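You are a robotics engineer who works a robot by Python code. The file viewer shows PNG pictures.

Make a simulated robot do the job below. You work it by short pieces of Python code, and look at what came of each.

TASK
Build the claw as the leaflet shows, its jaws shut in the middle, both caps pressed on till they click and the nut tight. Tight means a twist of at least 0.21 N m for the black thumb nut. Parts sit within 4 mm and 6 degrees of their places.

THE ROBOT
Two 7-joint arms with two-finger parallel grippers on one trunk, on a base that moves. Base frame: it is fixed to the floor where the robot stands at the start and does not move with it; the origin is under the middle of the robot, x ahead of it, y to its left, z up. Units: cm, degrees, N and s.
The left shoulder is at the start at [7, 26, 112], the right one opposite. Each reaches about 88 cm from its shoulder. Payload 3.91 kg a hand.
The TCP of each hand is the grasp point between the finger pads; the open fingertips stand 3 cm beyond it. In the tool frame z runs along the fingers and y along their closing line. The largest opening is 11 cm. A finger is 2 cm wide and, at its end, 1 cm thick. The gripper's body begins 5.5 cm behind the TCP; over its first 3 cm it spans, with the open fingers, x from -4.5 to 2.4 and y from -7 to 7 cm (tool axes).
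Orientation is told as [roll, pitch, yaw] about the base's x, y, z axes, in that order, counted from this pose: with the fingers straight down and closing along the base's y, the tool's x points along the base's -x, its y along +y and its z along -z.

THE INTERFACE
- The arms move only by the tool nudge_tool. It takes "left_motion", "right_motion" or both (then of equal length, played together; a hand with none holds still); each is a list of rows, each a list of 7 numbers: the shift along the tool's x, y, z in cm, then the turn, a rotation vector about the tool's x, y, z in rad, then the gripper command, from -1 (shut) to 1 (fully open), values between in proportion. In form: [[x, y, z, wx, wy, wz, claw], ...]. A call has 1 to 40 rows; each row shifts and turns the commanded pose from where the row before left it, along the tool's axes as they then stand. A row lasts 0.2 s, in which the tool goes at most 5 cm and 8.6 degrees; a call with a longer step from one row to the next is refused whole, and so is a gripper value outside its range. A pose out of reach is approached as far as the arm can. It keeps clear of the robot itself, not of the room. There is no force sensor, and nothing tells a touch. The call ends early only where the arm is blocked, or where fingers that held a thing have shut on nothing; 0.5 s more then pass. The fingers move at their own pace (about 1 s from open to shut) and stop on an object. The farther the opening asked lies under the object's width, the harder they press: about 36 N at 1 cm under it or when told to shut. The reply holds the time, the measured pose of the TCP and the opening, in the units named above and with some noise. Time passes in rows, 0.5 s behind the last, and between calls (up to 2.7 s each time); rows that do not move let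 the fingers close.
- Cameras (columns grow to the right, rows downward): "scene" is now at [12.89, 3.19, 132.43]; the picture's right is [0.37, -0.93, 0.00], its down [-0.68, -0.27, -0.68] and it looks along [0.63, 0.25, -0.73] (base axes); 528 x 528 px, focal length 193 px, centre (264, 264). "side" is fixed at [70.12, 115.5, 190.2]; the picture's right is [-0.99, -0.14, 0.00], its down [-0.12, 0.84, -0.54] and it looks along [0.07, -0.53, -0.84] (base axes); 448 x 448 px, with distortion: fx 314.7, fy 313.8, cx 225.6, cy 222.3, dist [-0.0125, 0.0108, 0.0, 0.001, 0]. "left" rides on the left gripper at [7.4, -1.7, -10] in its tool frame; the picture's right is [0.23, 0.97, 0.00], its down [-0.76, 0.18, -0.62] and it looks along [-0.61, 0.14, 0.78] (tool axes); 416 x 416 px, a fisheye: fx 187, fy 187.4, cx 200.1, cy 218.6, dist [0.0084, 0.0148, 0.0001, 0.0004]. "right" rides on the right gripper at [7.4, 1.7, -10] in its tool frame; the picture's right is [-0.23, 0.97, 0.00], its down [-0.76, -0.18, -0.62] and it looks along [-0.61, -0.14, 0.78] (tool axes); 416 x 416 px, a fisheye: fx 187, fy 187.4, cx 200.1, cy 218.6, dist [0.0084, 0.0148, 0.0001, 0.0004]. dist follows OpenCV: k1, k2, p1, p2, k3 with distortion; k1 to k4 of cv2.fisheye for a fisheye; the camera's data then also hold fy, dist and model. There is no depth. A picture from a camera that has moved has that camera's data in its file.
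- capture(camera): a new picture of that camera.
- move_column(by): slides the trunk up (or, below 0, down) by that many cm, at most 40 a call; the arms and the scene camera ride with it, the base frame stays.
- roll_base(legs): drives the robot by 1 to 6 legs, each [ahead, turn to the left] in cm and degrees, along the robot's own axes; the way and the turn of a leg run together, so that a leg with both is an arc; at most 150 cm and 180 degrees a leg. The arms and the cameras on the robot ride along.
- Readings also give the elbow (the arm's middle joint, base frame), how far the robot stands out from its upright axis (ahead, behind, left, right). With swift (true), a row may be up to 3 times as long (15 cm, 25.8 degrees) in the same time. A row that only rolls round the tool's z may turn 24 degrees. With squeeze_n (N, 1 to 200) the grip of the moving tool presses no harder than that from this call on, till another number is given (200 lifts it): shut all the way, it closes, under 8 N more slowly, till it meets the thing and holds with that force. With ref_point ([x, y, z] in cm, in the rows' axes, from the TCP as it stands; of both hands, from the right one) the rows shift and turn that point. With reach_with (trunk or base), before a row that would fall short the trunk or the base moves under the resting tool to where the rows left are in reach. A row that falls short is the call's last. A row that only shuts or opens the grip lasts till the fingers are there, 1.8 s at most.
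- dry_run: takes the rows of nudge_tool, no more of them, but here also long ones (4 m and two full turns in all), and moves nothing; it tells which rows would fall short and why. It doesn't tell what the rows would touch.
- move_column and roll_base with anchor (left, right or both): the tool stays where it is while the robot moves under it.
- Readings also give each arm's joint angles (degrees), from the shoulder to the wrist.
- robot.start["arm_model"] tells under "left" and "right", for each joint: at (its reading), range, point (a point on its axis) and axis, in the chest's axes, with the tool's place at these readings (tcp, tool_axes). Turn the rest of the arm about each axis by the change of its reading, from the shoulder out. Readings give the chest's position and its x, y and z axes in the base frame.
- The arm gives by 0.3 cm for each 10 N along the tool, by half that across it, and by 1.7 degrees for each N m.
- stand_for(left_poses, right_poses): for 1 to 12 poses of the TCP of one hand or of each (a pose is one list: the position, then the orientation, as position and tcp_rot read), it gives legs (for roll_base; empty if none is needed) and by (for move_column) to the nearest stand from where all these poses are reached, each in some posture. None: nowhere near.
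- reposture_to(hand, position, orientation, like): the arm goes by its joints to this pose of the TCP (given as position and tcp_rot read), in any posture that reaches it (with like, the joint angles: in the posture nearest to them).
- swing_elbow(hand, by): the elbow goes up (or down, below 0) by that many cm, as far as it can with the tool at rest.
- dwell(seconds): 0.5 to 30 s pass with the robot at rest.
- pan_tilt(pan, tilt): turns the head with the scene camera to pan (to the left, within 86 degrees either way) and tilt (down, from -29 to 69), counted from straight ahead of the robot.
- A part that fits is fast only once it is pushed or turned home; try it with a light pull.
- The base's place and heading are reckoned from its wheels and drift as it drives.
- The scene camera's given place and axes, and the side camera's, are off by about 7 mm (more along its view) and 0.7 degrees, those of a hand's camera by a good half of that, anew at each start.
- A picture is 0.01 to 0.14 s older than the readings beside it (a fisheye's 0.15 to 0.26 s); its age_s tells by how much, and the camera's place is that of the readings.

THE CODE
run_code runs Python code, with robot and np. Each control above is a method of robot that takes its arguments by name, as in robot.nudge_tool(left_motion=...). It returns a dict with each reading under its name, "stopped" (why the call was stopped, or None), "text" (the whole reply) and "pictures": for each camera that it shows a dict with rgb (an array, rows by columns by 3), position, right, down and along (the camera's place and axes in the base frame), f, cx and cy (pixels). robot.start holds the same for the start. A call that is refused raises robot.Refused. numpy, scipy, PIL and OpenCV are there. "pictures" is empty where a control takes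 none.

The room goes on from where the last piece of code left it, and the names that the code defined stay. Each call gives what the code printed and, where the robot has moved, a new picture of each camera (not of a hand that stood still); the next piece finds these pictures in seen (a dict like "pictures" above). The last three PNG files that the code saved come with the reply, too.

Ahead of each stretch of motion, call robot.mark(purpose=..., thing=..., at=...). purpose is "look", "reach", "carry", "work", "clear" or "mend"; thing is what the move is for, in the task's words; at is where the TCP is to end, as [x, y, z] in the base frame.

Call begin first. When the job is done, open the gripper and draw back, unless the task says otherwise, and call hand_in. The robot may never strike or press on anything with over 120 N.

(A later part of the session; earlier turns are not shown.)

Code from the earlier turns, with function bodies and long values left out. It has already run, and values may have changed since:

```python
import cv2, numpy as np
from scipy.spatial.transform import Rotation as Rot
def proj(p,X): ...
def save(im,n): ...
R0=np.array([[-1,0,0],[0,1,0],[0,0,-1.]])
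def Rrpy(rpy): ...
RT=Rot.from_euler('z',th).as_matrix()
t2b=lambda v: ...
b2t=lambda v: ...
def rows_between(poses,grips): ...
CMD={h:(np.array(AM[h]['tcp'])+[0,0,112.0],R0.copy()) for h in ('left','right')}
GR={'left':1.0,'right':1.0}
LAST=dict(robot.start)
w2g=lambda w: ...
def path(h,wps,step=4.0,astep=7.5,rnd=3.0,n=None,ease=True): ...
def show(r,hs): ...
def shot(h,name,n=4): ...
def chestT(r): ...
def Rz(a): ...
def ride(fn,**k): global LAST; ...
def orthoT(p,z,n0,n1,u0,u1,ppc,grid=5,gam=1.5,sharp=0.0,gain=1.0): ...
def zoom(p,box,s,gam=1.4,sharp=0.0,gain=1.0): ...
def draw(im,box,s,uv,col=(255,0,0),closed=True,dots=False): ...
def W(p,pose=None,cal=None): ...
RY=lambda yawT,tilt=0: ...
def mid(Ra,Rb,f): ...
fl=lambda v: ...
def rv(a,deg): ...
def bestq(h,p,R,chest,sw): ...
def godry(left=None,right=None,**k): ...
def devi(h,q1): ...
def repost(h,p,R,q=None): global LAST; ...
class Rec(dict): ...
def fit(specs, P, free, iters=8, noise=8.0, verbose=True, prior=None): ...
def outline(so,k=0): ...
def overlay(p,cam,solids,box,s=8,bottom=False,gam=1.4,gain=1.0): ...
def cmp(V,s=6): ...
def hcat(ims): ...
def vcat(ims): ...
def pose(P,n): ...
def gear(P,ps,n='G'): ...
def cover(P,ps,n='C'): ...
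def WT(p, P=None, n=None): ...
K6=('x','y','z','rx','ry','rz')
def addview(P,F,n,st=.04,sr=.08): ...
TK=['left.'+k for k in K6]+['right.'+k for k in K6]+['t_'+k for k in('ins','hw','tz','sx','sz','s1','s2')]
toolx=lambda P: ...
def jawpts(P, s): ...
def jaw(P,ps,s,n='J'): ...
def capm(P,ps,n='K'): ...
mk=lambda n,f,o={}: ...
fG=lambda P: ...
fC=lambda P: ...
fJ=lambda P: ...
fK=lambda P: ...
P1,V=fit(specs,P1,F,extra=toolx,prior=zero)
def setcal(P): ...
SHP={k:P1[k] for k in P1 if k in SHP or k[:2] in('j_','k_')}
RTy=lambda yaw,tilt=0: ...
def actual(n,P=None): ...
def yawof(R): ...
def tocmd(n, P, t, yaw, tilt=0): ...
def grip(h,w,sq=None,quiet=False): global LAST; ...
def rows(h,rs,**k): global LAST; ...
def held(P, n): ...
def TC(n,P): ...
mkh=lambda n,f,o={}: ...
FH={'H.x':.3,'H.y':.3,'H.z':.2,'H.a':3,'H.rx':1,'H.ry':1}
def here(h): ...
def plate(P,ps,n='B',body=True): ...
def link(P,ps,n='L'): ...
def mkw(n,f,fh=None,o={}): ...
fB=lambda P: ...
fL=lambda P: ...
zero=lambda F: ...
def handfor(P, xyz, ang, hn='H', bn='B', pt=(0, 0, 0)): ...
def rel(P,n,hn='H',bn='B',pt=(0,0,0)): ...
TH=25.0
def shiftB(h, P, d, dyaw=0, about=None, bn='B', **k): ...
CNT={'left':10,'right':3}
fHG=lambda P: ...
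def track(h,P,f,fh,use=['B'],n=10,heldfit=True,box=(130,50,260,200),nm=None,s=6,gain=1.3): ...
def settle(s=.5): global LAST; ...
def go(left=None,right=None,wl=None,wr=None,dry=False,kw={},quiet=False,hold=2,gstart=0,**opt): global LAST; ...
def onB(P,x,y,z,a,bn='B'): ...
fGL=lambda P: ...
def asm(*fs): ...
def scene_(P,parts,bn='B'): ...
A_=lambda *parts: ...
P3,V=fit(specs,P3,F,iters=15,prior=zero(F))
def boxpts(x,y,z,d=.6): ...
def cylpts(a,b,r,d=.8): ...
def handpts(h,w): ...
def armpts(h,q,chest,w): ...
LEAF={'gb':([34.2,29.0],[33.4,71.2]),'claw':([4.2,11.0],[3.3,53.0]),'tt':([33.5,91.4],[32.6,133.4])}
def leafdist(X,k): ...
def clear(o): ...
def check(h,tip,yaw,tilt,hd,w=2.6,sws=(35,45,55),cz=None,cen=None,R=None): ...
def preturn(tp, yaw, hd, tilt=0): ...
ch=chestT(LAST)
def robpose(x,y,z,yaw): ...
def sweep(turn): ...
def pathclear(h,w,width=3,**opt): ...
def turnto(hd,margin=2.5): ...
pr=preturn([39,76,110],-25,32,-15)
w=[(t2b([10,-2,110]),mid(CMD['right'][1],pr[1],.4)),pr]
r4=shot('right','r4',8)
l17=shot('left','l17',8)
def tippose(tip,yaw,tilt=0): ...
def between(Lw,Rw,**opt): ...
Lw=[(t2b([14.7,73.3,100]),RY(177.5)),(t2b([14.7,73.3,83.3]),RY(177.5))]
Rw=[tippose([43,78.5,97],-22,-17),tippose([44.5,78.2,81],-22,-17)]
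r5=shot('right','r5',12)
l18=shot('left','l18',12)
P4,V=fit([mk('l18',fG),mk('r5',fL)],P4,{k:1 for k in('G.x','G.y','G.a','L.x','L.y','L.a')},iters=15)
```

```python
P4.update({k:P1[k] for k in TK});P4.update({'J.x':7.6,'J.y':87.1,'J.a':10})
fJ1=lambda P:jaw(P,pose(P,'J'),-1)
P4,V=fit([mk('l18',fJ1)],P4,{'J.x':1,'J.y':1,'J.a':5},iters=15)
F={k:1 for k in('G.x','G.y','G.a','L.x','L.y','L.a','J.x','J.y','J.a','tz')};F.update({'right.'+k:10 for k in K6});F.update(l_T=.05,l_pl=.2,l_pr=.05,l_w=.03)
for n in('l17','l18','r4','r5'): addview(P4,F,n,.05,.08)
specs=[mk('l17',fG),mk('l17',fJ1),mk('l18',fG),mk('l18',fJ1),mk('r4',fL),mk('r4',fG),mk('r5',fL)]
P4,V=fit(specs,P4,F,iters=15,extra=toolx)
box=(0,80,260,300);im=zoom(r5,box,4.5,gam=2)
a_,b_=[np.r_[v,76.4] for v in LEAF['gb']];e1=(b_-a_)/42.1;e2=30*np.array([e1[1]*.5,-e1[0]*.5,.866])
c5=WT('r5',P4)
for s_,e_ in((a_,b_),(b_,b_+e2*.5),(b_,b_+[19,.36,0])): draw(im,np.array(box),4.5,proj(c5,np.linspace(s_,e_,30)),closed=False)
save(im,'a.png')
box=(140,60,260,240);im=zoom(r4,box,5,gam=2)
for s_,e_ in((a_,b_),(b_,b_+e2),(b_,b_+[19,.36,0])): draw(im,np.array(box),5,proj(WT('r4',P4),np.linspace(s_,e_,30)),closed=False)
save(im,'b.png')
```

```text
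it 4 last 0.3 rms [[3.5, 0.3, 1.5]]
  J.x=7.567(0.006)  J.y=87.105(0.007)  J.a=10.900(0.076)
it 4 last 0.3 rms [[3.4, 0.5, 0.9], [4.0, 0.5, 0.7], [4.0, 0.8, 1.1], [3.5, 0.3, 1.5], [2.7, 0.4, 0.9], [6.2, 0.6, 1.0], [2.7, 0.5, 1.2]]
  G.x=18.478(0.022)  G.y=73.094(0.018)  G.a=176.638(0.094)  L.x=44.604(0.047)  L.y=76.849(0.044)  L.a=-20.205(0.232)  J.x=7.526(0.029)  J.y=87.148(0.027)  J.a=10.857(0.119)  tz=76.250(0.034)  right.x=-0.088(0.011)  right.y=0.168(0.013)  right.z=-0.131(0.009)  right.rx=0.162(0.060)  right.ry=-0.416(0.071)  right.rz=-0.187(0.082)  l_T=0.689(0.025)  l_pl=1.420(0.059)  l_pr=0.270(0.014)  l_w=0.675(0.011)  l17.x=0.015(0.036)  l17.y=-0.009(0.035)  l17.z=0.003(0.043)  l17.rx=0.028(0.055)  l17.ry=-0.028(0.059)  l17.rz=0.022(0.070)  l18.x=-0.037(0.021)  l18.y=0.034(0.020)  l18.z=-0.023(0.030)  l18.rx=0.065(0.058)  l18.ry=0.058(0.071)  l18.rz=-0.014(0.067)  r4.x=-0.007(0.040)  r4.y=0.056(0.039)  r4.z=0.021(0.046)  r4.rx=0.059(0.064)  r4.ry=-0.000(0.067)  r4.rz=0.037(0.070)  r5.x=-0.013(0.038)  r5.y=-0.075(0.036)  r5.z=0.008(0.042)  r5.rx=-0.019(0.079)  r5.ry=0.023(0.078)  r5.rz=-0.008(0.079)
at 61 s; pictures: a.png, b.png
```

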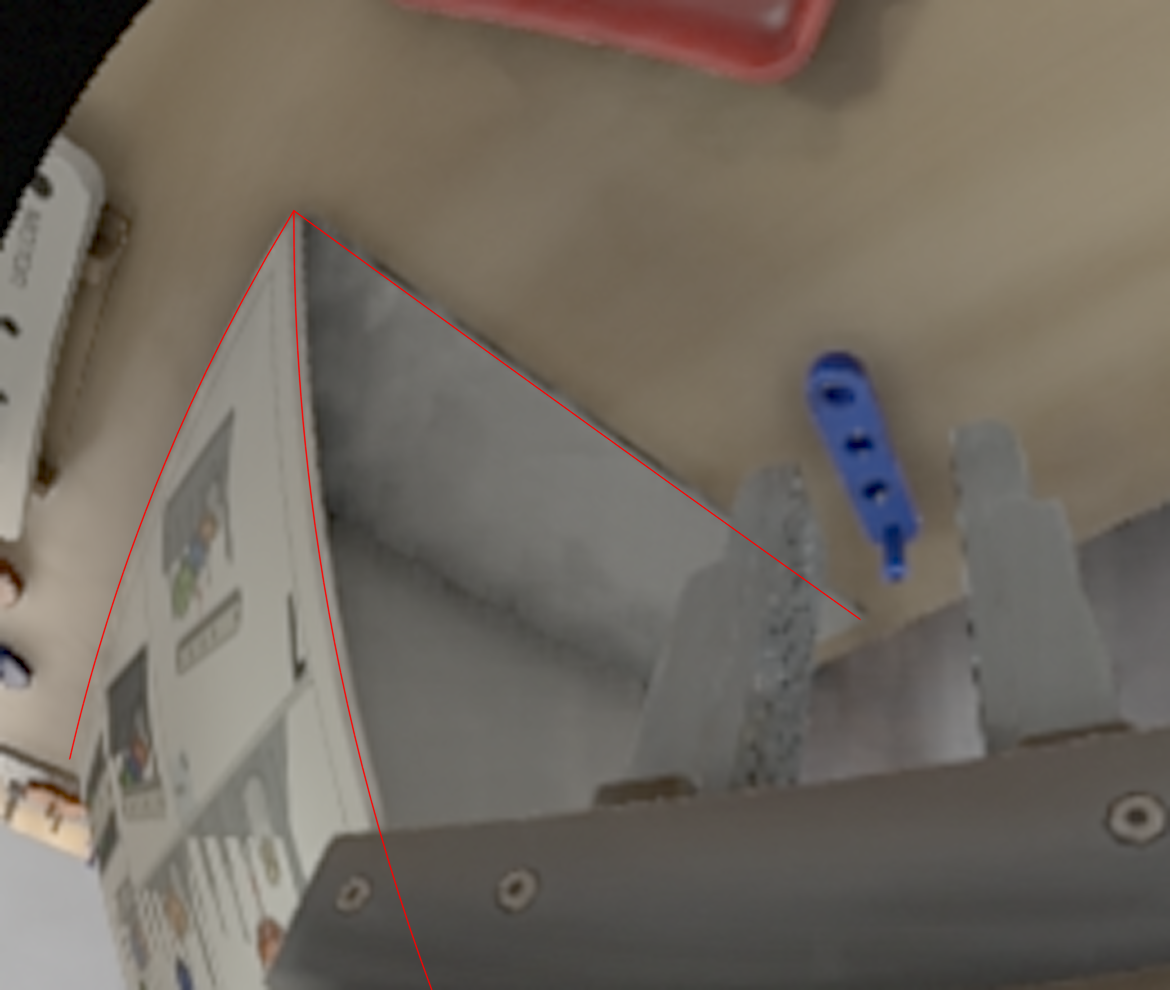

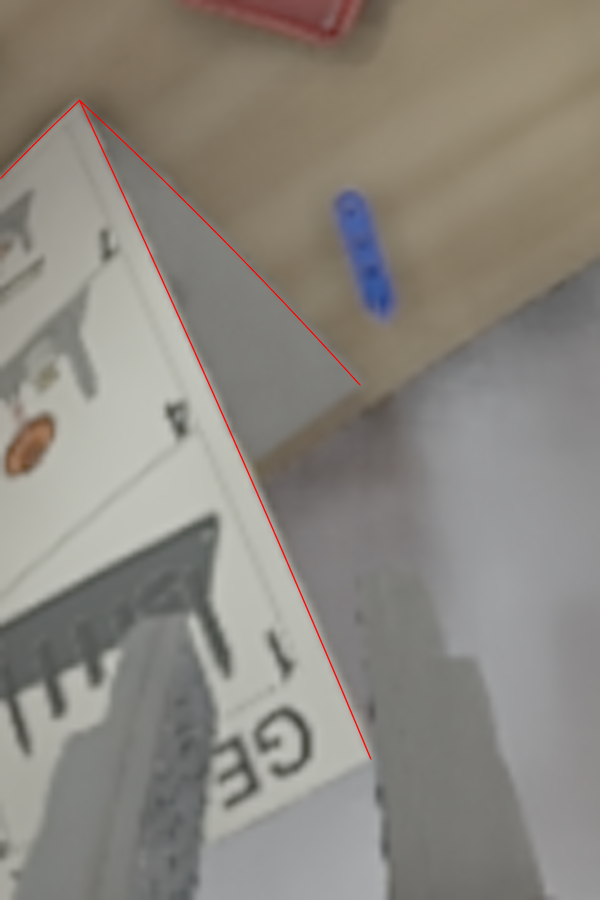

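```python
setcal(P4);SHP.update(l_pl=1.45,l_pr=.27,l_w=.68)
tL,RL_=pose(P4,'L');aL=P4['L.a']
def ltip(s,lat,z): v=tL+RL_@[s,lat,0];v[2]=z;return v
for tilt in (-13,-15,-17):
  for dy in (0,-2):
    print(tilt,dy);check('right',ltip(4.1,.1,76.6),aL+dy,tilt,31.5,sws=(33,))
    for via in ((3.2,1.9,79.6),(3.6,1.4,79.3)):
        Rw=[tippose(ltip(*via),aL+dy,tilt),tippose(ltip(4.1,.35,77.6),aL+dy,tilt),tippose(ltip(4.1,.1,76.6),aL+dy,tilt)]
        print('     ',via,pathclear('right',Rw,2.6,rnd=1))
```

```text
-13 0
   sw 33 mg 14 [  91   -5 -133   65  -58    7 -144] fing:5.1w body:0.7g flange:1.8g cam:6.0g j6:0.6g j5:4.8g fore:4.4g elb:8.7w up:11.1c
      (3.2, 1.9, 79.6) fing:4.5g body:0.6g flange:1.8g cam:6.0g j6:0.1g j5:2.1g
      (3.6, 1.4, 79.3) fing:4.4g body:0.6g flange:1.8g cam:6.0g j6:0.1g j5:2.1g
-13 -2
   sw 33 mg 14 [  91   -5 -133   64  -59    8 -143] fing:5.0w body:0.8g flange:2.0g cam:6.2g j6:0.7g j5:5.0g fore:4.4g elb:8.8w up:11.0c
      (3.2, 1.9, 79.6) fing:4.5g body:0.8g flange:2.0g cam:6.2g j6:0.3g j5:2.2g
      (3.6, 1.4, 79.3) fing:4.5g body:0.8g flange:2.0g cam:6.2g j6:0.3g j5:2.2g
-15 0
   sw 33 mg 14 [  91   -6 -133   65  -59    6 -143] fing:5.1w body:0.6g flange:2.0g cam:6.1g j6:1.1g j5:5.4g fore:5.0g elb:9.0w up:11.0c
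      (3.2, 1.9, 79.6) fing:4.5g body:0.6g flange:2.0g cam:6.1g j6:0.3g j5:2.8g
      (3.6, 1.4, 79.3) fing:4.5g body:0.6g flange:2.0g cam:6.1g j6:0.3g j5:2.8g
-15 -2
   sw 33 mg 15 [  91   -6 -132   64  -60    6 -142] fing:5.0w body:0.8g flange:2.2g cam:6.4g j6:1.2g j5:5.5g fore:5.0g elb:9.2w up:11.0c
      (3.2, 1.9, 79.6) fing:4.5g body:0.8g flange:2.2g cam:6.4g j6:0.4g j5:2.9g
      (3.6, 1.4, 79.3) fing:4.5g body:0.8g flange:2.2g cam:6.4g j6:0.4g j5:2.9g
-17 0
   sw 33 mg 14 [  91   -6 -133   65  -61    4 -143] fing:5.1w body:0.7g flange:2.2g cam:6.3g j6:1.6g j5:6.0g fore:5.5g elb:9.4w up:11.0c
      (3.2, 1.9, 79.6) fing:4.5g body:0.7g flange:2.2g cam:6.3g j6:0.6g j5:3.6g
      (3.6, 1.4, 79.3) fing:4.5g body:0.7g flange:2.2g cam:6.3g j6:0.6g j5:3.6g
-17 -2
   sw 33 mg 15 [  90   -7 -132   64  -62    4 -142] fing:5.0w body:0.8g flange:2.3g cam:6.5g j6:1.7g j5:6.1g fore:5.6g elb:9.5w up:10.9c
      (3.2, 1.9, 79.6) fing:4.5g body:0.8g flange:2.3g cam:6.5g j6:0.8g j5:3.7g
      (3.6, 1.4, 79.3) fing:4.5g body:0.8g flange:2.3g cam:6.5g j6:0.8g j5:3.7g
at 61 s; pictures: none, as the robot has not moved
```

```python
def tipcmd(n,P,tip,yaw,tilt): return tocmd(n,P,np.asarray(tip)-3*RTy(yaw,tilt)[:,2],yaw,tilt)
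Rw=[tipcmd('r5',P4,ltip(*v),aL-2,-17) for v in((3.2,1.9,79.6),(4.1,.4,77.6),(4.1,.15,76.63))]
t_,R_=pose(P4,'G');tg=t_+R_@[3.72,0,0];tg[2]=P4['tz']+3.08
Lw=[tocmd('l18',P4,tg,P4['G.a'])]
robot.mark(purpose='reach',thing='orange gear arm and blue link',at=fl(Rw[-1][0]))
godry(Lw,Rw,rnd=1,step=1.5)
r6=shot('right','r6',10);l19=shot('left','l19',10);CNT.update(left=19,right=6)
F={};addview(P4,F,'r6',.08,.1);addview(P4,F,'l19',.08,.1)
P4,V=fit([mk('l19',fG),mk('l19',fJ1),mk('r6',fL)],P4,F,iters=15)
for n,k in(('l19','G'),('r6','L')):
    ta,Ra=actual(n,P4);t_,R_=pose(P4,k);print(n,'tip in part frame',R_.T@(ta+3*Ra[:,2]-t_),yawof(Ra)-P4[k+'.a'])
save(hcat([overlay(l19,WT('l19',P4),fG(P4),V[0].box,7),overlay(r6,WT('r6',P4),fL(P4),(140,120,250,230),7,gain=1.5)]),'a.png')
```

```text
* left joints allow a turn about the tool's z of [170.0, -170.0]
  * right joints allow a turn about the tool's z of [330.0, -40.0]
left pos [74.46 57.34 79.04] rot [0.0, 0.0, 150.0] err [-0.32 -0.1  -0.16] [0.   0.   0.35] w 3.04 q [87.4, -3.1, -122.4, 121.7, -63.0, -18.6, -3.6] elbowT [ 17.7   94.18 116.61]
right pos [105.32  44.91  79.59] rot [0.2, -16.9, -48.8] err [-0.13  0.11  0.03] [ 0.2  -0.08  0.09] w 2.57 q [90.5, -6.8, -132.6, 63.8, -61.4, 4.6, -141.7] elbowT [ 38.71  59.12 117.84]
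t 62.6 chest [43.87, 49.67, 119.84] base [43.84, 49.65, 4.4]
it 5 last 0.2 rms [[4.0, 0.9, 1.1], [3.7, 0.3, 1.5], [1.7, 0.5, 1.1]]
  r6.x=-0.002(0.021)  r6.y=-0.003(0.016)  r6.z=0.006(0.033)  r6.rx=-0.017(0.099)  r6.ry=0.043(0.098)  r6.rz=0.160(0.087)  l19.x=0.051(0.005)  l19.y=-0.036(0.004)  l19.z=0.171(0.013)  l19.rx=0.121(0.051)  l19.ry=-0.018(0.077)  l19.rz=-0.100(0.025)
l19 tip in part frame [3.71 0.08 0.06] 0.0054806837540013476
r6 tip in part frame [4.11 0.25 0.49] -1.752971344080013
at 63 s; pictures: scene, right, left, side, a.png
```

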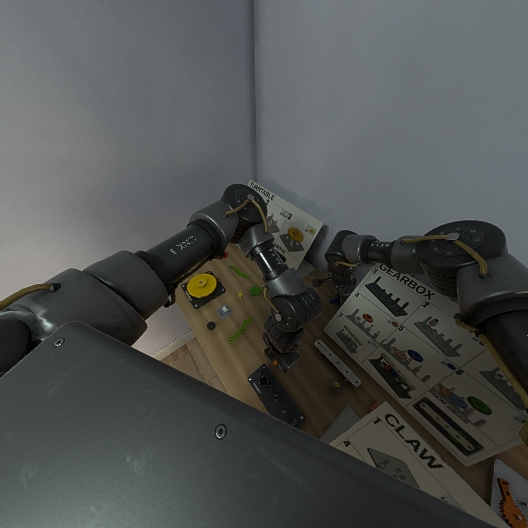

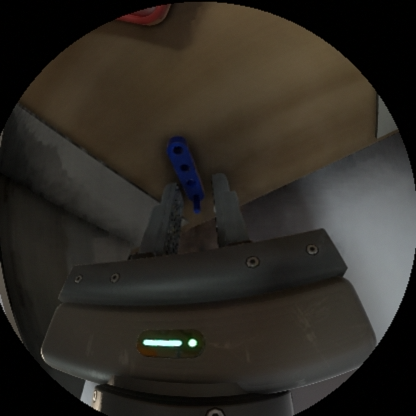

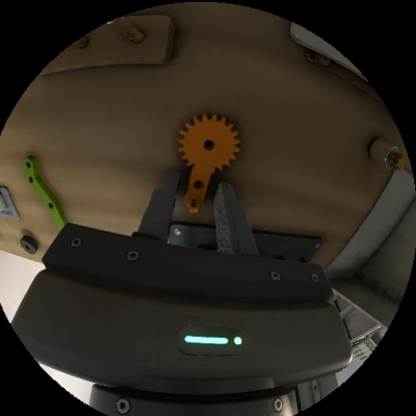

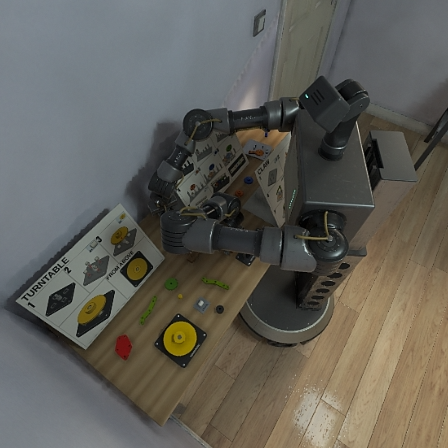

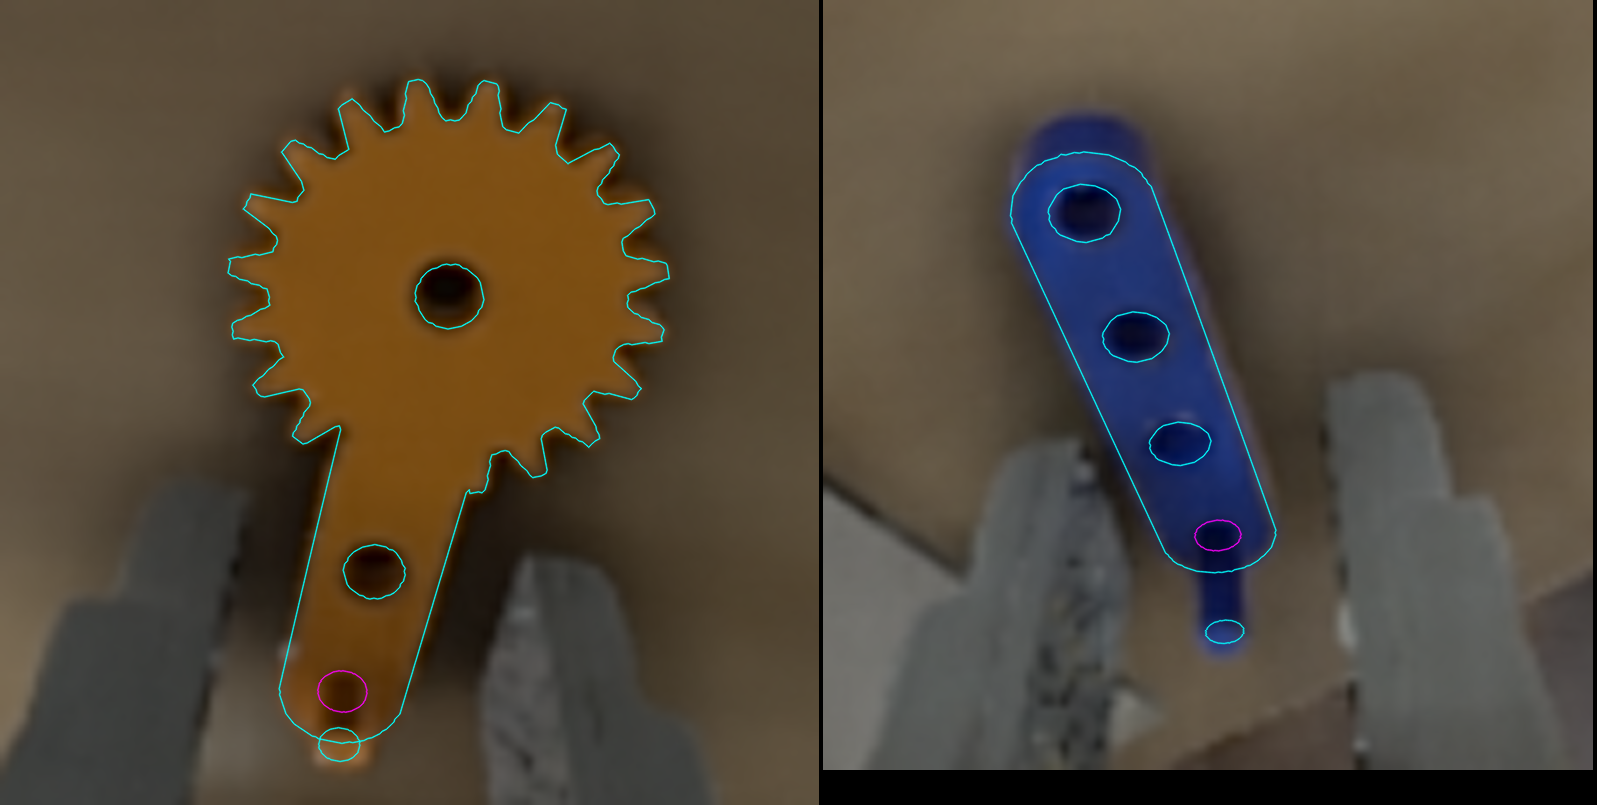

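```python
Rw=[(CMD['right'][0]+RT@(RL_@[0,-.05,-.13]),CMD['right'][1])]
godry([CMD['left']],Rw,wl=0,wr=0,hold=5,kw=dict(squeeze_n=22))
r7=shot('right','r7',12);l20=shot('left','l20',10);CNT.update(left=20,right=7)
def held(P,n):
    R=R0@rv(np.array([0,1.,0]),-P[n+'.tilt'] if n+'.tilt' in P else 0)@Rz(P[n+'.a'])@Rot.from_rotvec(np.radians([P[n+'.rx'],P[n+'.ry'],0])).as_matrix()
    return np.array([P[n+'.x'],P[n+'.y'],P[n+'.z']]),R
fHL=lambda P:link(P,held(P,'H'),'H')
Q,_=fit([mk('r6',fL),mk('r5',fL),mk('l19',fG),mk('l18',fG)],{**P4,'l_pl':1.65,'g_pl':1.15},{'l_pl':.3,'g_pl':.3,'l_pr':.05,'g_pr':.03},iters=15)
ta,Ra=actual('r6',P4);ta=ta+RL_@[0,-.05,-.13];h0=Ra.T@(tL-ta);print('expected',h0)
HL={**SHP,'l_pl':Q['l_pl'],'H.x':h0[0],'H.y':0,'H.z':h0[2],'H.a':0,'H.rx':0,'H.ry':0,'H.tilt':-17}
HL,V=fit([mkh('r7',fHL)],HL,FH,iters=20)
HG={**SHP,'H.x':3.72,'H.y':0,'H.z':3.06,'H.a':0,'H.rx':0,'H.ry':0}
HG,V=fit([mkh('l20',fHG)],HG,FH,iters=20)
save(hcat([overlay(l20,TC('l20',HG),fHG(HG),V[0].box,7),overlay(r7,TC('r7',HL),fHL(HL),(140,120,250,230),7,gain=1.5)]),'a.png')
```

```text
* left joints allow a turn about the tool's z of [170.0, -170.0]
  * right joints allow a turn about the tool's z of [330.0, -40.0]
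left pos [74.51 57.27 79.24] rot [0.2, 0.0, 149.6] err [-0.27 -0.17  0.04] [-0.17  0.1  -0.05] w 1.3 q [87.5, -3.1, -122.3, 121.9, -63.1, -18.6, -3.7] elbowT [ 17.34  94.11 116.78]
right pos [105.23  44.87  79.46] rot [0.2, -16.9, -48.8] err [-0.18  0.1   0.03] [ 0.2  -0.08  0.09] w 1.28 q [90.3, -6.8, -132.6, 63.8, -61.3, 4.5, -141.7] elbowT [ 38.71  59.24 117.99]
t 63.9 chest [43.87, 49.68, 119.84] base [43.84, 49.65, 4.4]
it 4 last 0.1 rms [[1.6, 0.4, 1.0], [2.6, 0.5, 1.3], [3.8, 0.9, 1.0], [4.0, 0.8, 1.1]]
  l_pl=1.564(0.028)  g_pl=1.194(0.025)  l_pr=0.270(0.010)  g_pr=0.284(0.011)
expected [ 4.03 -0.32  2.15]
it 2 last 0.2 rms [[1.9, 0.4, 1.0]]
  H.x=3.998(0.028)  H.y=0.016(0.016)  H.z=2.175(0.084)  H.a=-0.104(0.341)  H.rx=-0.279(0.759)  H.ry=0.274(0.575)
it 4 last 0.3 rms [[3.7, 0.8, 1.0]]
  H.x=3.778(0.009)  H.y=-0.017(0.006)  H.z=3.038(0.023)  H.a=-0.280(0.079)  H.rx=-0.360(0.390)  H.ry=0.416(0.310)
at 64 s; pictures: scene, right, left, side, a.png
```

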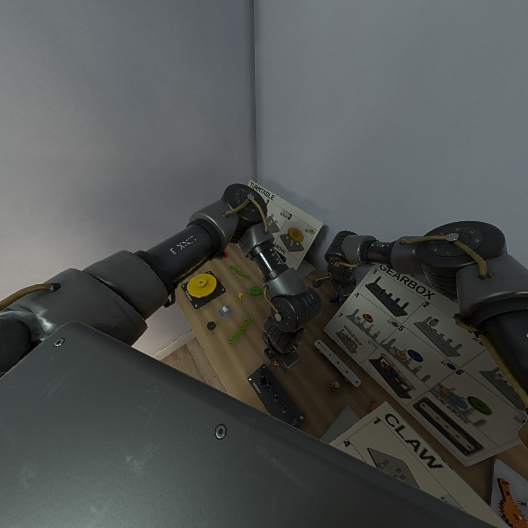

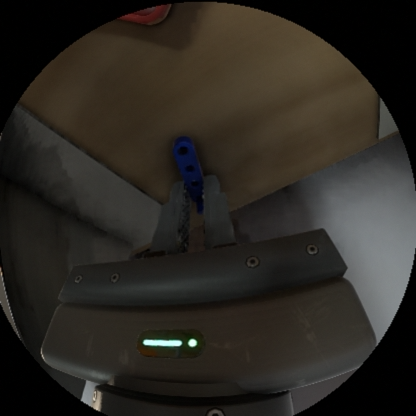

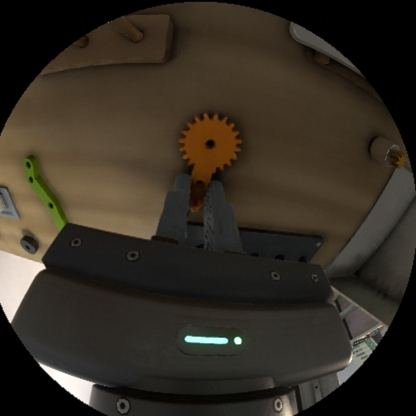

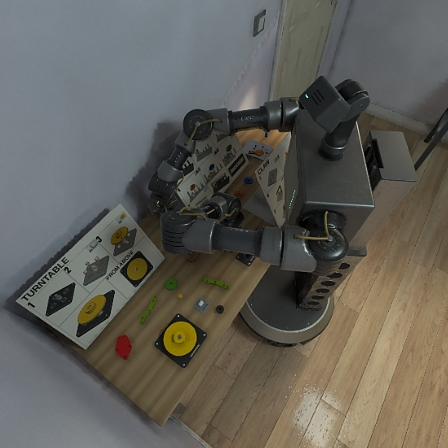

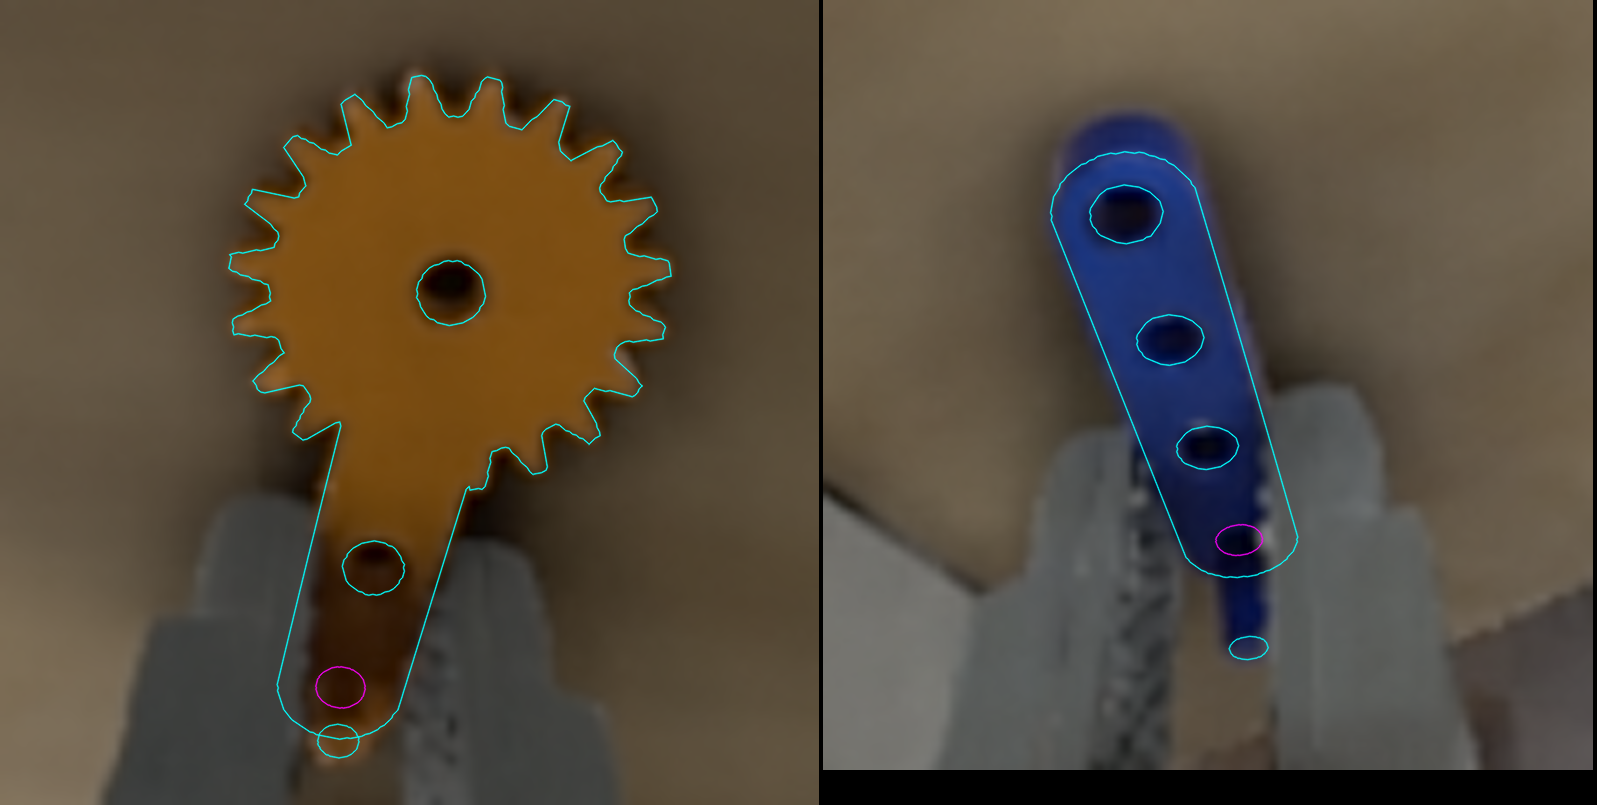

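```python
SHP.update(l_pl=1.6,g_pl=1.2)
PB={k:P3[k] for k in P3 if k[:2]=='B.' or k[:3]=='GL.'}
def ptB(x,y,z): tb,Rb=pose(PB,'B');return tb+Rb@[x,y,z]
for hd in (-36,-42,-50):
    print('L gear',hd);check('left',ptB(3.4,-3.6,0),-16,0,hd,1.4,(32,45))
print('L blue1');check('left',[38.3,7.6,76.3],118,0,-50,1.4,(32,45))
for hd in (-36,-28,-20):
    print('R left link',hd);check('right',ptB(7.1,2.6,.4),34,-17,hd,1.4,(32,45))
    print('R right link');check('right',ptB(7.1,-2.6,.1),-16,0,hd,1.4,(32,45))
    print('R blue1');check('right',[38.3,7.6,76.3],118,0,hd,1.4,(32,45))
```

```text
L gear -36
   sw 32 mg -1 [  84  -16 -123   40  -64   20  173] fing:10.3g body:6.9g flange:10.0g cam:12.8t j6:10.1g j5:10.8c fore:11.8c elb:11.9c up:9.4c
   sw 45 mg 4 [ 73 -17 -65  16 -80 -33 137] fing:10.3g body:6.9g flange:10.0g cam:12.8t j6:9.9g j5:7.6g fore:7.6g elb:7.2c up:6.8c
L gear -42
   sw 32 mg 4 [  92   -7 -135   61  -49   22 -168] fing:10.3g body:6.9g flange:10.0g cam:12.8t j6:9.9g j5:10.8c fore:11.5g elb:11.8w up:11.7c
   sw 45 mg -8 [  86   -4 -118   56  -64   12  180] fing:10.3g body:6.9g flange:10.0g cam:12.8t j6:10.0g j5:12.0c fore:10.2g elb:9.7g up:10.6c
L gear -50
   sw 32 mg 8 [  96    3 -139   76  -43   17 -159] fing:10.3g body:6.9g flange:10.0g cam:12.8t j6:9.9g j5:11.5c fore:11.0g elb:8.5w up:12.0w
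   sw 45 mg 3 [  90    8 -124   72  -58   10 -169] fing:10.3g body:6.9g flange:10.0g cam:12.8t j6:9.9g j5:12.2c fore:9.4g elb:7.3w up:10.4w
L blue1
   sw 32 none
   sw 45 mg 6 [  71  -10  -37    8  -68  -56 -106] fing:15.8w body:8.5t flange:13.4t cam:10.7w j6:13.0w j5:8.2w fore:9.5g elb:7.9c up:7.5c
R left link -36
   sw 32 mg 4 [  96  -11 -143   72  -22   14  114] fing:4.6g body:2.5g flange:6.2g cam:10.0t j6:8.5g j5:7.2c fore:6.3c elb:11.2c up:13.2c
   sw 45 mg 17 [  91   -6 -129   70  -36   10  103] fing:4.6g body:2.5g flange:6.2g cam:10.0t j6:8.5g j5:7.8c fore:5.6c elb:8.4c up:10.8c
R right link
   sw 32 none
   sw 45 mg 4 [ 71 -19 -37   7 -67 -58  74] fing:8.9g body:5.2g flange:7.9g cam:8.1g j6:8.3g j5:13.4w fore:2.1c elb:0.6c up:4.0c
R blue1
   sw 32 none
   sw 45 mg 7 [ 71  -9 -41   9 -71 -52 -65] fing:15.8w body:8.6t flange:13.5t cam:12.1t j6:13.0w j5:13.5c fore:1.1c elb:0.9c up:5.1c
R left link -28
   sw 32 mg 2 [  99   -1 -145   83  -20    7  118] fing:4.6g body:2.5g flange:6.2g cam:10.0t j6:8.5g j5:8.0c fore:7.8c elb:12.7c up:14.6c
   sw 45 mg 16 [  93    5 -131   81  -34    3  108] fing:4.6g body:2.5g flange:6.2g cam:10.0t j6:8.5g j5:8.3c fore:7.0c elb:9.8c up:11.9c
R right link
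   sw 32 mg 14 [  91   -5 -133   57  -52   23  148] fing:8.9g body:5.2g flange:7.9g cam:8.1g j6:7.2g j5:9.3g fore:9.2c elb:7.6c up:9.9c
   sw 45 mg 17 [  85   -3 -116   51  -67   11  135] fing:8.9g body:5.2g flange:7.9g cam:8.1g j6:7.0g j5:8.5g fore:7.0c elb:4.8c up:6.7c
R blue1
   sw 32 mg 12 [  91    6 -135   60  -50   22    6] fing:15.8w body:8.5t flange:13.4t cam:12.1t j6:13.1w j5:11.8c fore:7.7c elb:9.1c up:10.7c
   sw 45 mg 20 [  85    9 -117   54  -64   12   -6] fing:15.8w body:8.6t flange:13.5t cam:12.1t j6:13.2w j5:13.3c fore:6.5c elb:6.0c up:8.1c
R left link -20
   sw 32 mg -0 [ 101    9 -147   92  -19    0  120] fing:4.6g body:2.5g flange:6.2g cam:10.0t j6:8.5g j5:8.8c fore:9.1c elb:14.4c up:15.3c
   sw 45 mg 14 [  95   15 -133   91  -33   -2  112] fing:4.6g body:2.5g flange:6.2g cam:10.0t j6:8.5g j5:9.0c fore:8.4c elb:11.4c up:12.9c
R right link
   sw 32 mg 8 [  96    6 -139   73  -44   18  159] fing:8.9g body:5.2g flange:7.9g cam:8.1g j6:7.2g j5:10.3g fore:11.8c elb:11.0c up:12.7c
   sw 45 mg 23 [  90   10 -123   69  -59   11  149] fing:8.9g body:5.2g flange:7.9g cam:8.1g j6:7.2g j5:9.7g fore:10.0c elb:7.8c up:9.8c
R blue1
   sw 32 mg 6 [  96   17 -141   75  -43   17   14] fing:15.8w body:8.5t flange:13.4t cam:12.1t j6:13.0w j5:11.8c fore:9.9c elb:12.7c up:13.3c
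   sw 45 mg 23 [  89   22 -124   71  -57   10    5] fing:15.8w body:8.6t flange:13.5t cam:12.1t j6:13.1w j5:12.8c fore:9.1c elb:10.1c up:11.3c
at 64 s; pictures: none, as the robot has not moved
```

```python
pL_=preturn([31,20,110],-16,-52);pR_=preturn([31,22,110],34,-22,0);print(b2t(pL_[0]),b2t(pR_[0]),yawof(RT.T@pL_[1]),yawof(RT.T@pR_[1]))
p_,y_=here('left')
Lw1=[(t2b(p_+[0,0,4]),RY(y_)),(t2b([15,76,92]),RY(y_-15))]
Rw1=[tipcmd('r5',P4,ltip(4.0,.7,77.4),aL-2,-17),tipcmd('r5',P4,ltip(3.2,2.6,79.6),aL-2,-17),tippose([44,79.8,84],-24,-17),tippose([41.5,80,93],-30,-12)]
print(pathclear('left',Lw1,1.3,rnd=2),'\n',pathclear('right',Rw1,1.3,rnd=2),between(Lw1,Rw1,rnd=2))
sv=dict(CMD);CMD['left']=Lw1[-1];CMD['right']=Rw1[-1]
Lw2=[(t2b([14,88,106]),RY(120)),pL_]
Rw2=[(t2b([39,79,108]),RY(-60,-4)),(t2b([38,72,110]),RY(-130)),(t2b([38,67,110]),RY(-210)),pR_]
print(pathclear('left',Lw2,1.3,rnd=6),'\n',pathclear('right',Rw2,1.3,rnd=6),between(Lw2,Rw2,rnd=6))
CMD.update(sv)
print(go(Lw1+Lw2,Rw1+Rw2,dry=True,step=4.7,astep=8.5,hold=0,rnd=2),between(Lw1+Lw2,Rw1+Rw2,rnd=2))
```

```text
[ 27.76  88.89 110.  ] [ 39.33  66.71 110.  ] 67.4208179628188 87.42081796281883
fing:17.4g body:8.5t flange:13.4t cam:12.1t j6:14.8c j5:14.4c 
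 fing:4.9w body:1.0g flange:2.4g cam:5.7t j6:0.7g j5:3.5g 9.32129782998327
fing:18.6t body:16.4c flange:19.3c cam:20.5g j6:18.2c j5:20.9c 
 fing:6.5g body:7.2t flange:10.9g cam:7.1w j6:10.9w j5:10.3w 8.892950582473313
(34, 'every row is in reach') 9.855053270939795
at 64 s; pictures: scene, side
```

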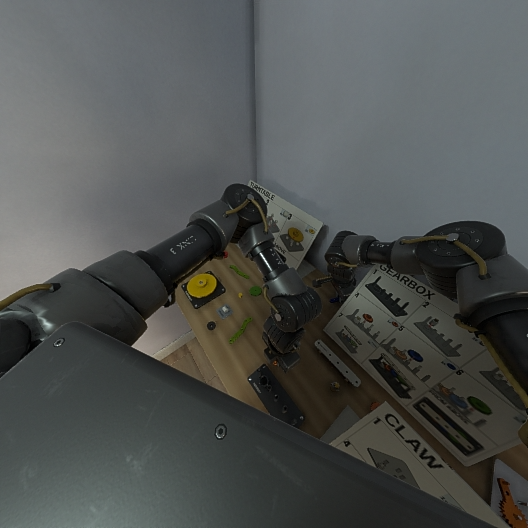

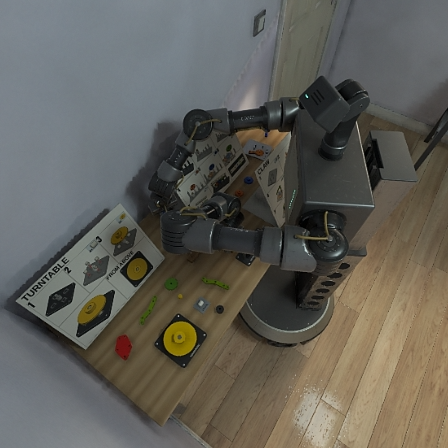

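```python
def goseq(segs,hold=2,kw={}):
    # segs: dicts with left/right waypoints, wl/wr and path options, played as one call
    global LAST
    sv=dict(CMD);sg_=dict(GR);hs=[h for h in CMD if any(h in s for s in segs)];R_={h:[] for h in hs}
    for s in segs:
        opt={k:v for k,v in s.items() if k not in('left','right','wl','wr','n')}
        n=s.get('n') or max(len(path(h,s[h],**opt))-1 for h in hs if h in s)
        for h in hs:
            ps=path(h,s.get(h,[CMD[h]]),n=n,**opt)
            if 'w'+h[0] in s: GR[h]=w2g(s['w'+h[0]])
            R_[h]+=rows_between(ps,[GR[h]]*n);CMD[h]=ps[-1]
    args={h+'_motion':R_[h]+[[0,0,0,0,0,0,GR[h]]]*hold for h in hs}
    try:
        t=robot.dry_run(**args)['text']
        if t!='every row is in reach': raise RuntimeError(t)
        r=robot.nudge_tool(**args,**kw)
    except Exception:
        CMD.update(sv);GR.update(sg_);print('rows',[len(v) for v in args.values()]);raise
    LAST=r;show(r,hs)
    if r['stopped'] or any('out of reach' in x for x in r): raise RuntimeError('move ended early: '+r['text'])
    return r
robot.mark(purpose='carry',thing='orange gear arm and blue link',at=fl(t2b([38,16.2,84])))
goseq([dict(left=Lw1,right=Rw1,step=2.7,rnd=2,ease=False),dict(left=Lw2,right=Rw2,step=4.5,astep=8.4,rnd=6,ease=False)],hold=0)
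turnto(-52)
l21=shot('left','l21',8);r8=shot('right','r8',8);CNT.update(left=21,right=8)
_,V=fit([mkh('r8',fHL)],HL,FH,iters=20)
save(orthoT(W(l21),76.9,22,52,0,36,28,5),'a.png')
```

```text
* left joints allow a turn about the tool's z of [30.0, -320.0]
  * right joints allow a turn about the tool's z of [50.0, -300.0]
left pos [ 93.15  65.46 109.98] rot [0.0, 0.1, 41.2] err [-0.09  0.02 -0.02] [-0.07  0.08  0.48] w 1.3 q [125.5, 14.4, -112.3, 101.2, -70.7, 31.3, -148.3] elbowT [  6.41  99.81 140.68]
right pos [ 93.5   40.48 110.01] rot [0.2, 0.1, 60.8] err [-0.11  0.05  0.01] [0.01 0.22 0.08] w 1.28 q [127.4, 17.3, -113.4, 106.8, -68.7, 30.9, 121.8] elbowT [ 40.63  42.53 141.24]
t 72.2 chest [43.88, 49.68, 119.8] base [43.84, 49.64, 4.4]
left fing:6.4g body:8.1w flange:9.9w cam:14.9w j6:8.9w j5:11.2w fore:10.5w elb:6.9w up:10.9w
right fing:4.4c body:8.3w flange:11.0w cam:15.2w j6:9.8w j5:12.3w fore:10.8w elb:7.7w up:12.2w
left pos [ 65.19   2.47 110.17] rot [-0.2, 0.2, -42.7] err [-0.06  0.03  0.17] [-0.01  0.28 -0.07] w 1.3 q [125.5, 14.6, -112.3, 101.3, -70.6, 31.2, -148.7] elbowT [ 40.16  42.81 140.5 ]
right pos [ 40.51  -0.82 110.14] rot [0.1, 0.0, -22.4] err [ 0.07 -0.01  0.14] [ 0.09 -0.04  0.23] w 1.28 q [127.4, 17.2, -113.3, 106.9, -68.8, 30.8, 121.8] elbowT [-13.61   2.03 141.43]
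t 76.3 chest [43.88, 49.65, 119.8] base [43.65, 49.72, -78.5]
[[0.1971, -0.9804, -0.0002], [0.9804, 0.1971, -0.0002], [0.0002, -0.0002, 1.0]] -78.63276165277088 T [ -9.24  52.61 119.8 ] -51.93276165277088
it 3 last 0.1 rms [[7.0, 1.2, 2.3]]
  H.x=3.969(0.013)  H.y=0.007(0.009)  H.z=2.239(0.044)  H.a=-0.080(0.169)  H.rx=-0.015(0.423)  H.ry=0.261(0.363)
at 76 s; pictures: scene, right, left, side, a.png
```

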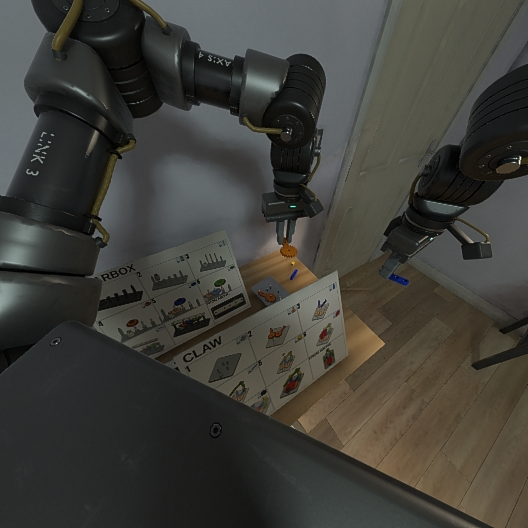

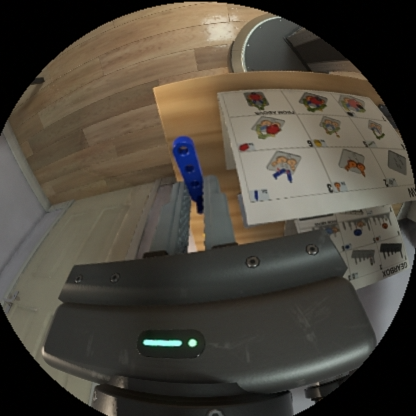

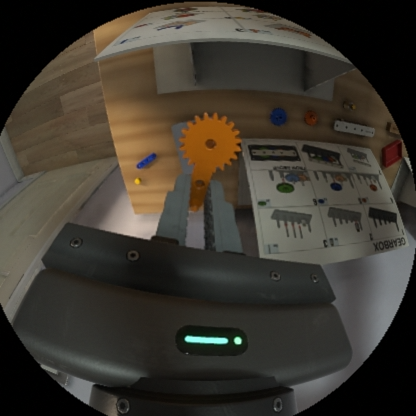

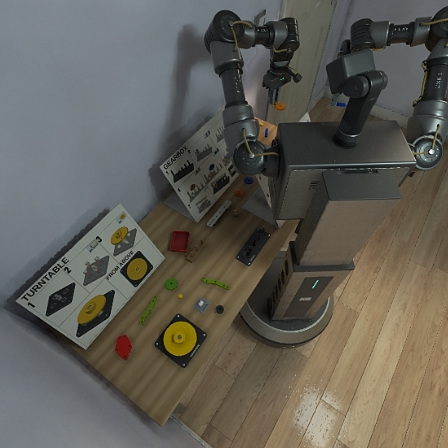

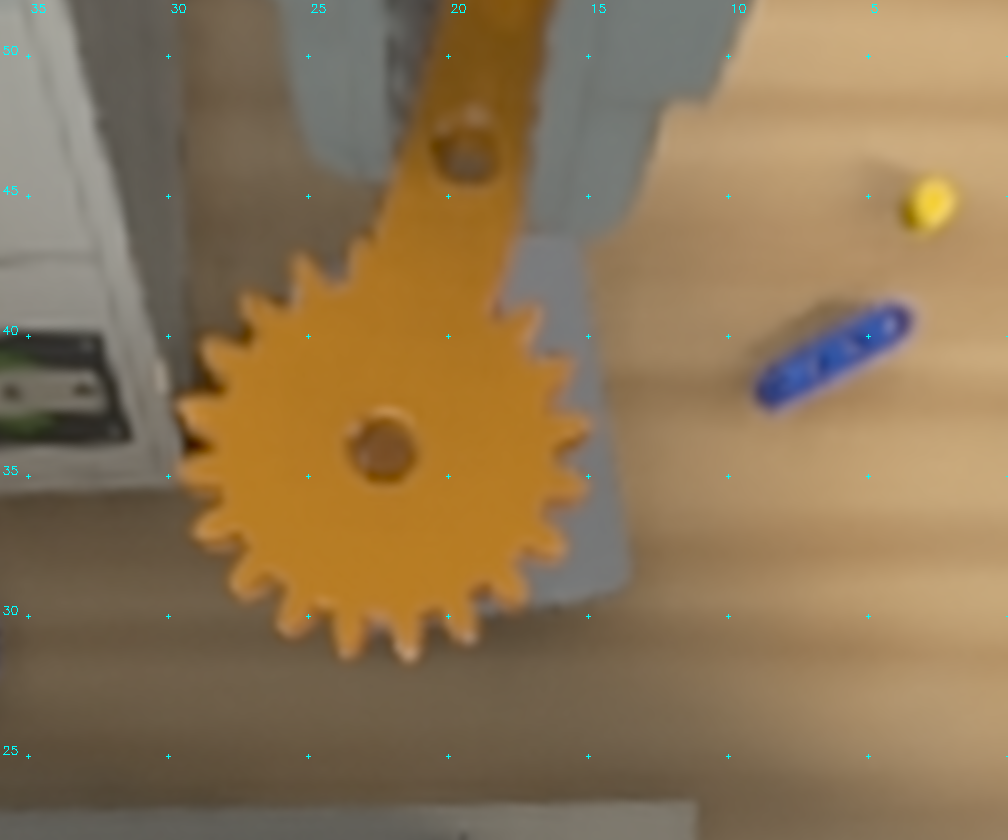

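```python
P5={**SHP,**PB,'H.x':3.775,'H.y':-.005,'H.z':3.055,'H.a':-.15,'H.rx':0,'H.ry':0}
tg,yw=handfor(P5,[0,-P5['gy'],2.7],-TH)
w=[(t2b([35.5,17.5,102]),RY(yw)),(t2b(tg+[0,0,6]),RY(yw)),(t2b(tg),RY(yw))]
print(pathclear('left',w,1.3,rnd=5))
robot.mark(purpose='carry',thing='orange gear arm',at=fl(w[-1][0]))
godry(w,rnd=5)
P5,nm=track('left',P5,A_('GL'),fHG,use=['B'],box=(150,60,300,220),s=5)
Q,_=fit([mkw(nm,A_('GL'),fHG,dict(use=['GL']))],P5,{'GL.a':3,'GL.x':.1,'GL.y':.1})
```

```text
fing:10.3g body:7.4g flange:10.4g cam:7.9c j6:9.9g j5:11.5g
  * left joints allow a turn about the tool's z of [20.0, -350.0]
left pos [69.59 -4.23 82.66] rot [-0.2, 0.2, -42.7] err [-0.27 -0.06  0.01] [-0.01  0.28 -0.15] w 1.3 q [96.0, 10.1, -128.2, 79.6, -54.0, 12.3, -162.7] elbowT [ 41.89  36.32 121.82]
t 78.8 chest [43.78, 49.55, 119.78] base [43.65, 49.72, -78.5]
it 7 last 0.3 rms [[5.4, 1.2, 1.1]]
  l22.x=0.025(0.010)  l22.y=0.131(0.010)  l22.z=0.074(0.016)  l22.rx=0.092(0.090)  l22.ry=-0.024(0.074)  l22.rz=-0.127(0.045)
it 3 last 0.2 rms [[4.9, 1.6, 1.5]]
  H.x=3.748(0.012)  H.y=-0.014(0.006)  H.z=3.157(0.033)  H.a=0.001(0.117)  H.rx=-0.389(0.503)  H.ry=0.039(0.408)
l22 rel [-0.183, -1.941, 2.724] [-0.096, 0.171, -25.212]
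actual-cmd [-0.18  0.03  0.01]
it 2 last 0.2 rms [[5.5, 1.3, 1.3]]
  GL.a=25.137(0.127)  GL.x=-0.011(0.007)  GL.y=-0.012(0.006)
at 79 s; pictures: scene, left, side, a.png
```

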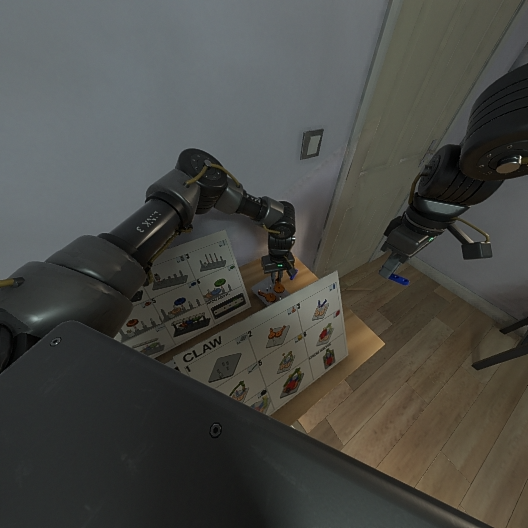

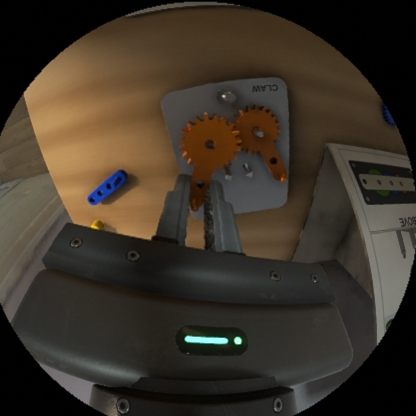

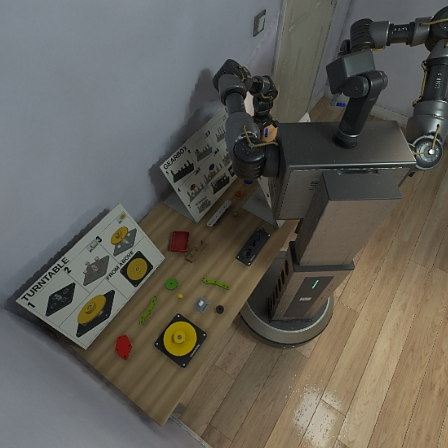

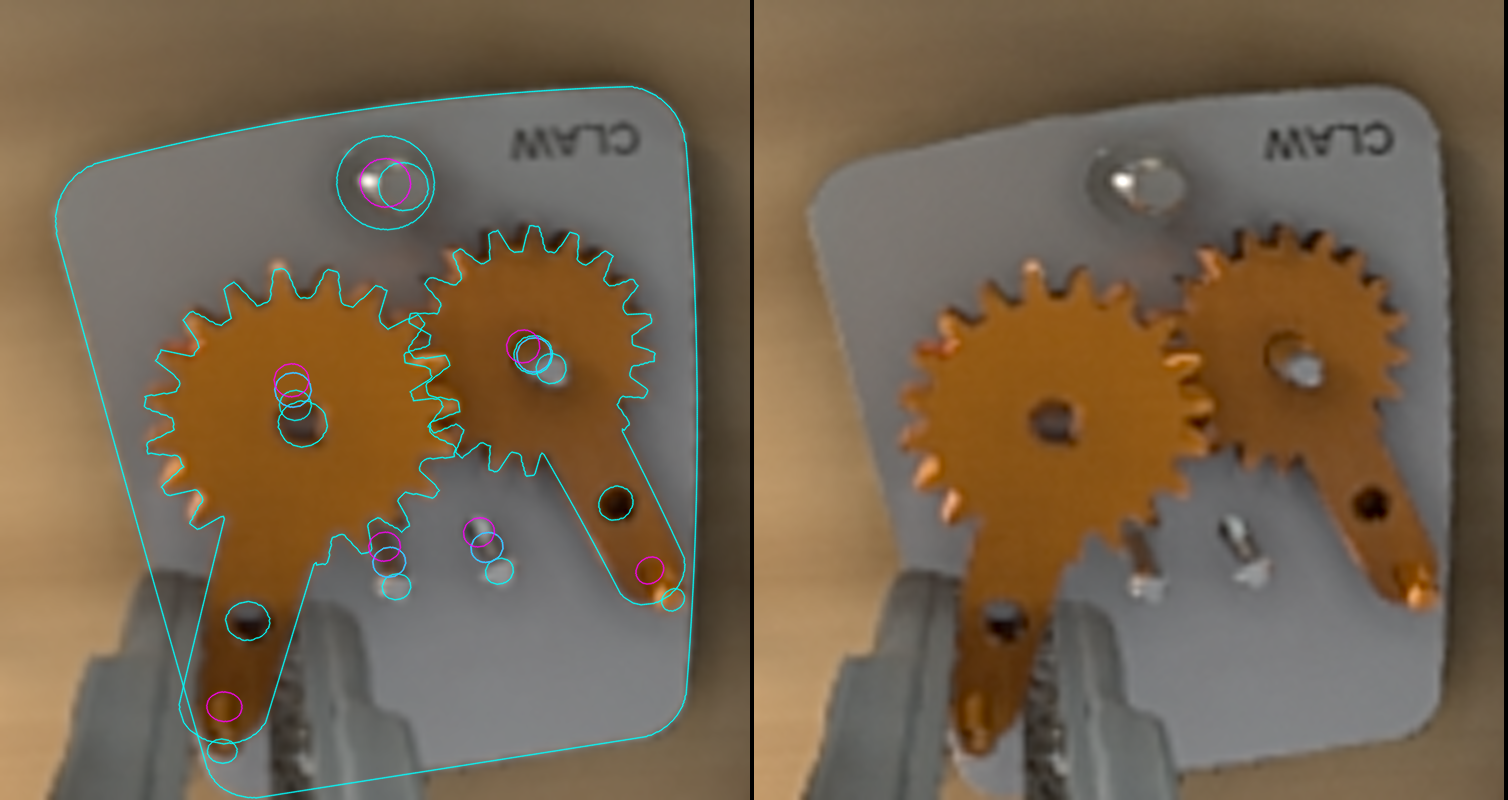

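```python
SHP['g_pl']=1.08;P5['g_pl']=1.08
def align(h,P,nm,xy,ang,zs,step=.3,pt=(0,0,0),**k):
    r_,e_=rel(P,nm,pt=pt);th_,Rh=held(P,'H');about=th_+Rh@np.asarray(pt,float)
    d=[[xy[0]-r_[0],xy[1]-r_[1],z-r_[2]] for z in zs];print('shift',np.round(d,3).tolist(),'yaw',round(ang-e_[2],2))
    return shiftB(h,P,d,ang-e_[2],about,step=step,**k)
align('left',P5,nm,(-.01,-2.01),-25.1,[2.15,1.0])
P5,nm=track('left',P5,A_('GL'),fHG,use=['B','GL'],box=(150,60,300,220),s=5)
```

```text
shift [[0.173, -0.069, -0.574], [0.173, -0.069, -1.724]] yaw 0.11
  * left joints allow a turn about the tool's z of [20.0, -350.0]
left pos [69.85 -4.2  80.89] rot [-0.2, 0.2, -42.7] err [-0.16  0.08 -0.04] [-0.01  0.28 -0.26] w 1.3 q [94.1, 9.6, -129.0, 77.4, -52.9, 11.9, -163.7] elbowT [ 41.74  35.92 120.42]
t 80.6 chest [43.77, 49.57, 119.78] base [43.65, 49.72, -78.5]
it 5 last 0.1 rms [[6.2, 1.1, 1.1]]
  l23.x=0.019(0.007)  l23.y=0.010(0.007)  l23.z=0.022(0.015)  l23.rx=0.155(0.086)  l23.ry=-0.028(0.074)  l23.rz=-0.145(0.044)
it 2 last 0.2 rms [[4.1, 1.2, 1.2]]
  H.x=3.758(0.010)  H.y=-0.015(0.006)  H.z=3.028(0.029)  H.a=-0.259(0.102)  H.rx=-0.214(0.472)  H.ry=0.490(0.374)
l23 rel [-0.026, -1.99, 0.972] [-0.066, 0.243, -25.25]
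actual-cmd [-0.2   0.03 -0.02]
at 81 s; pictures: scene, left, side, a.png
```

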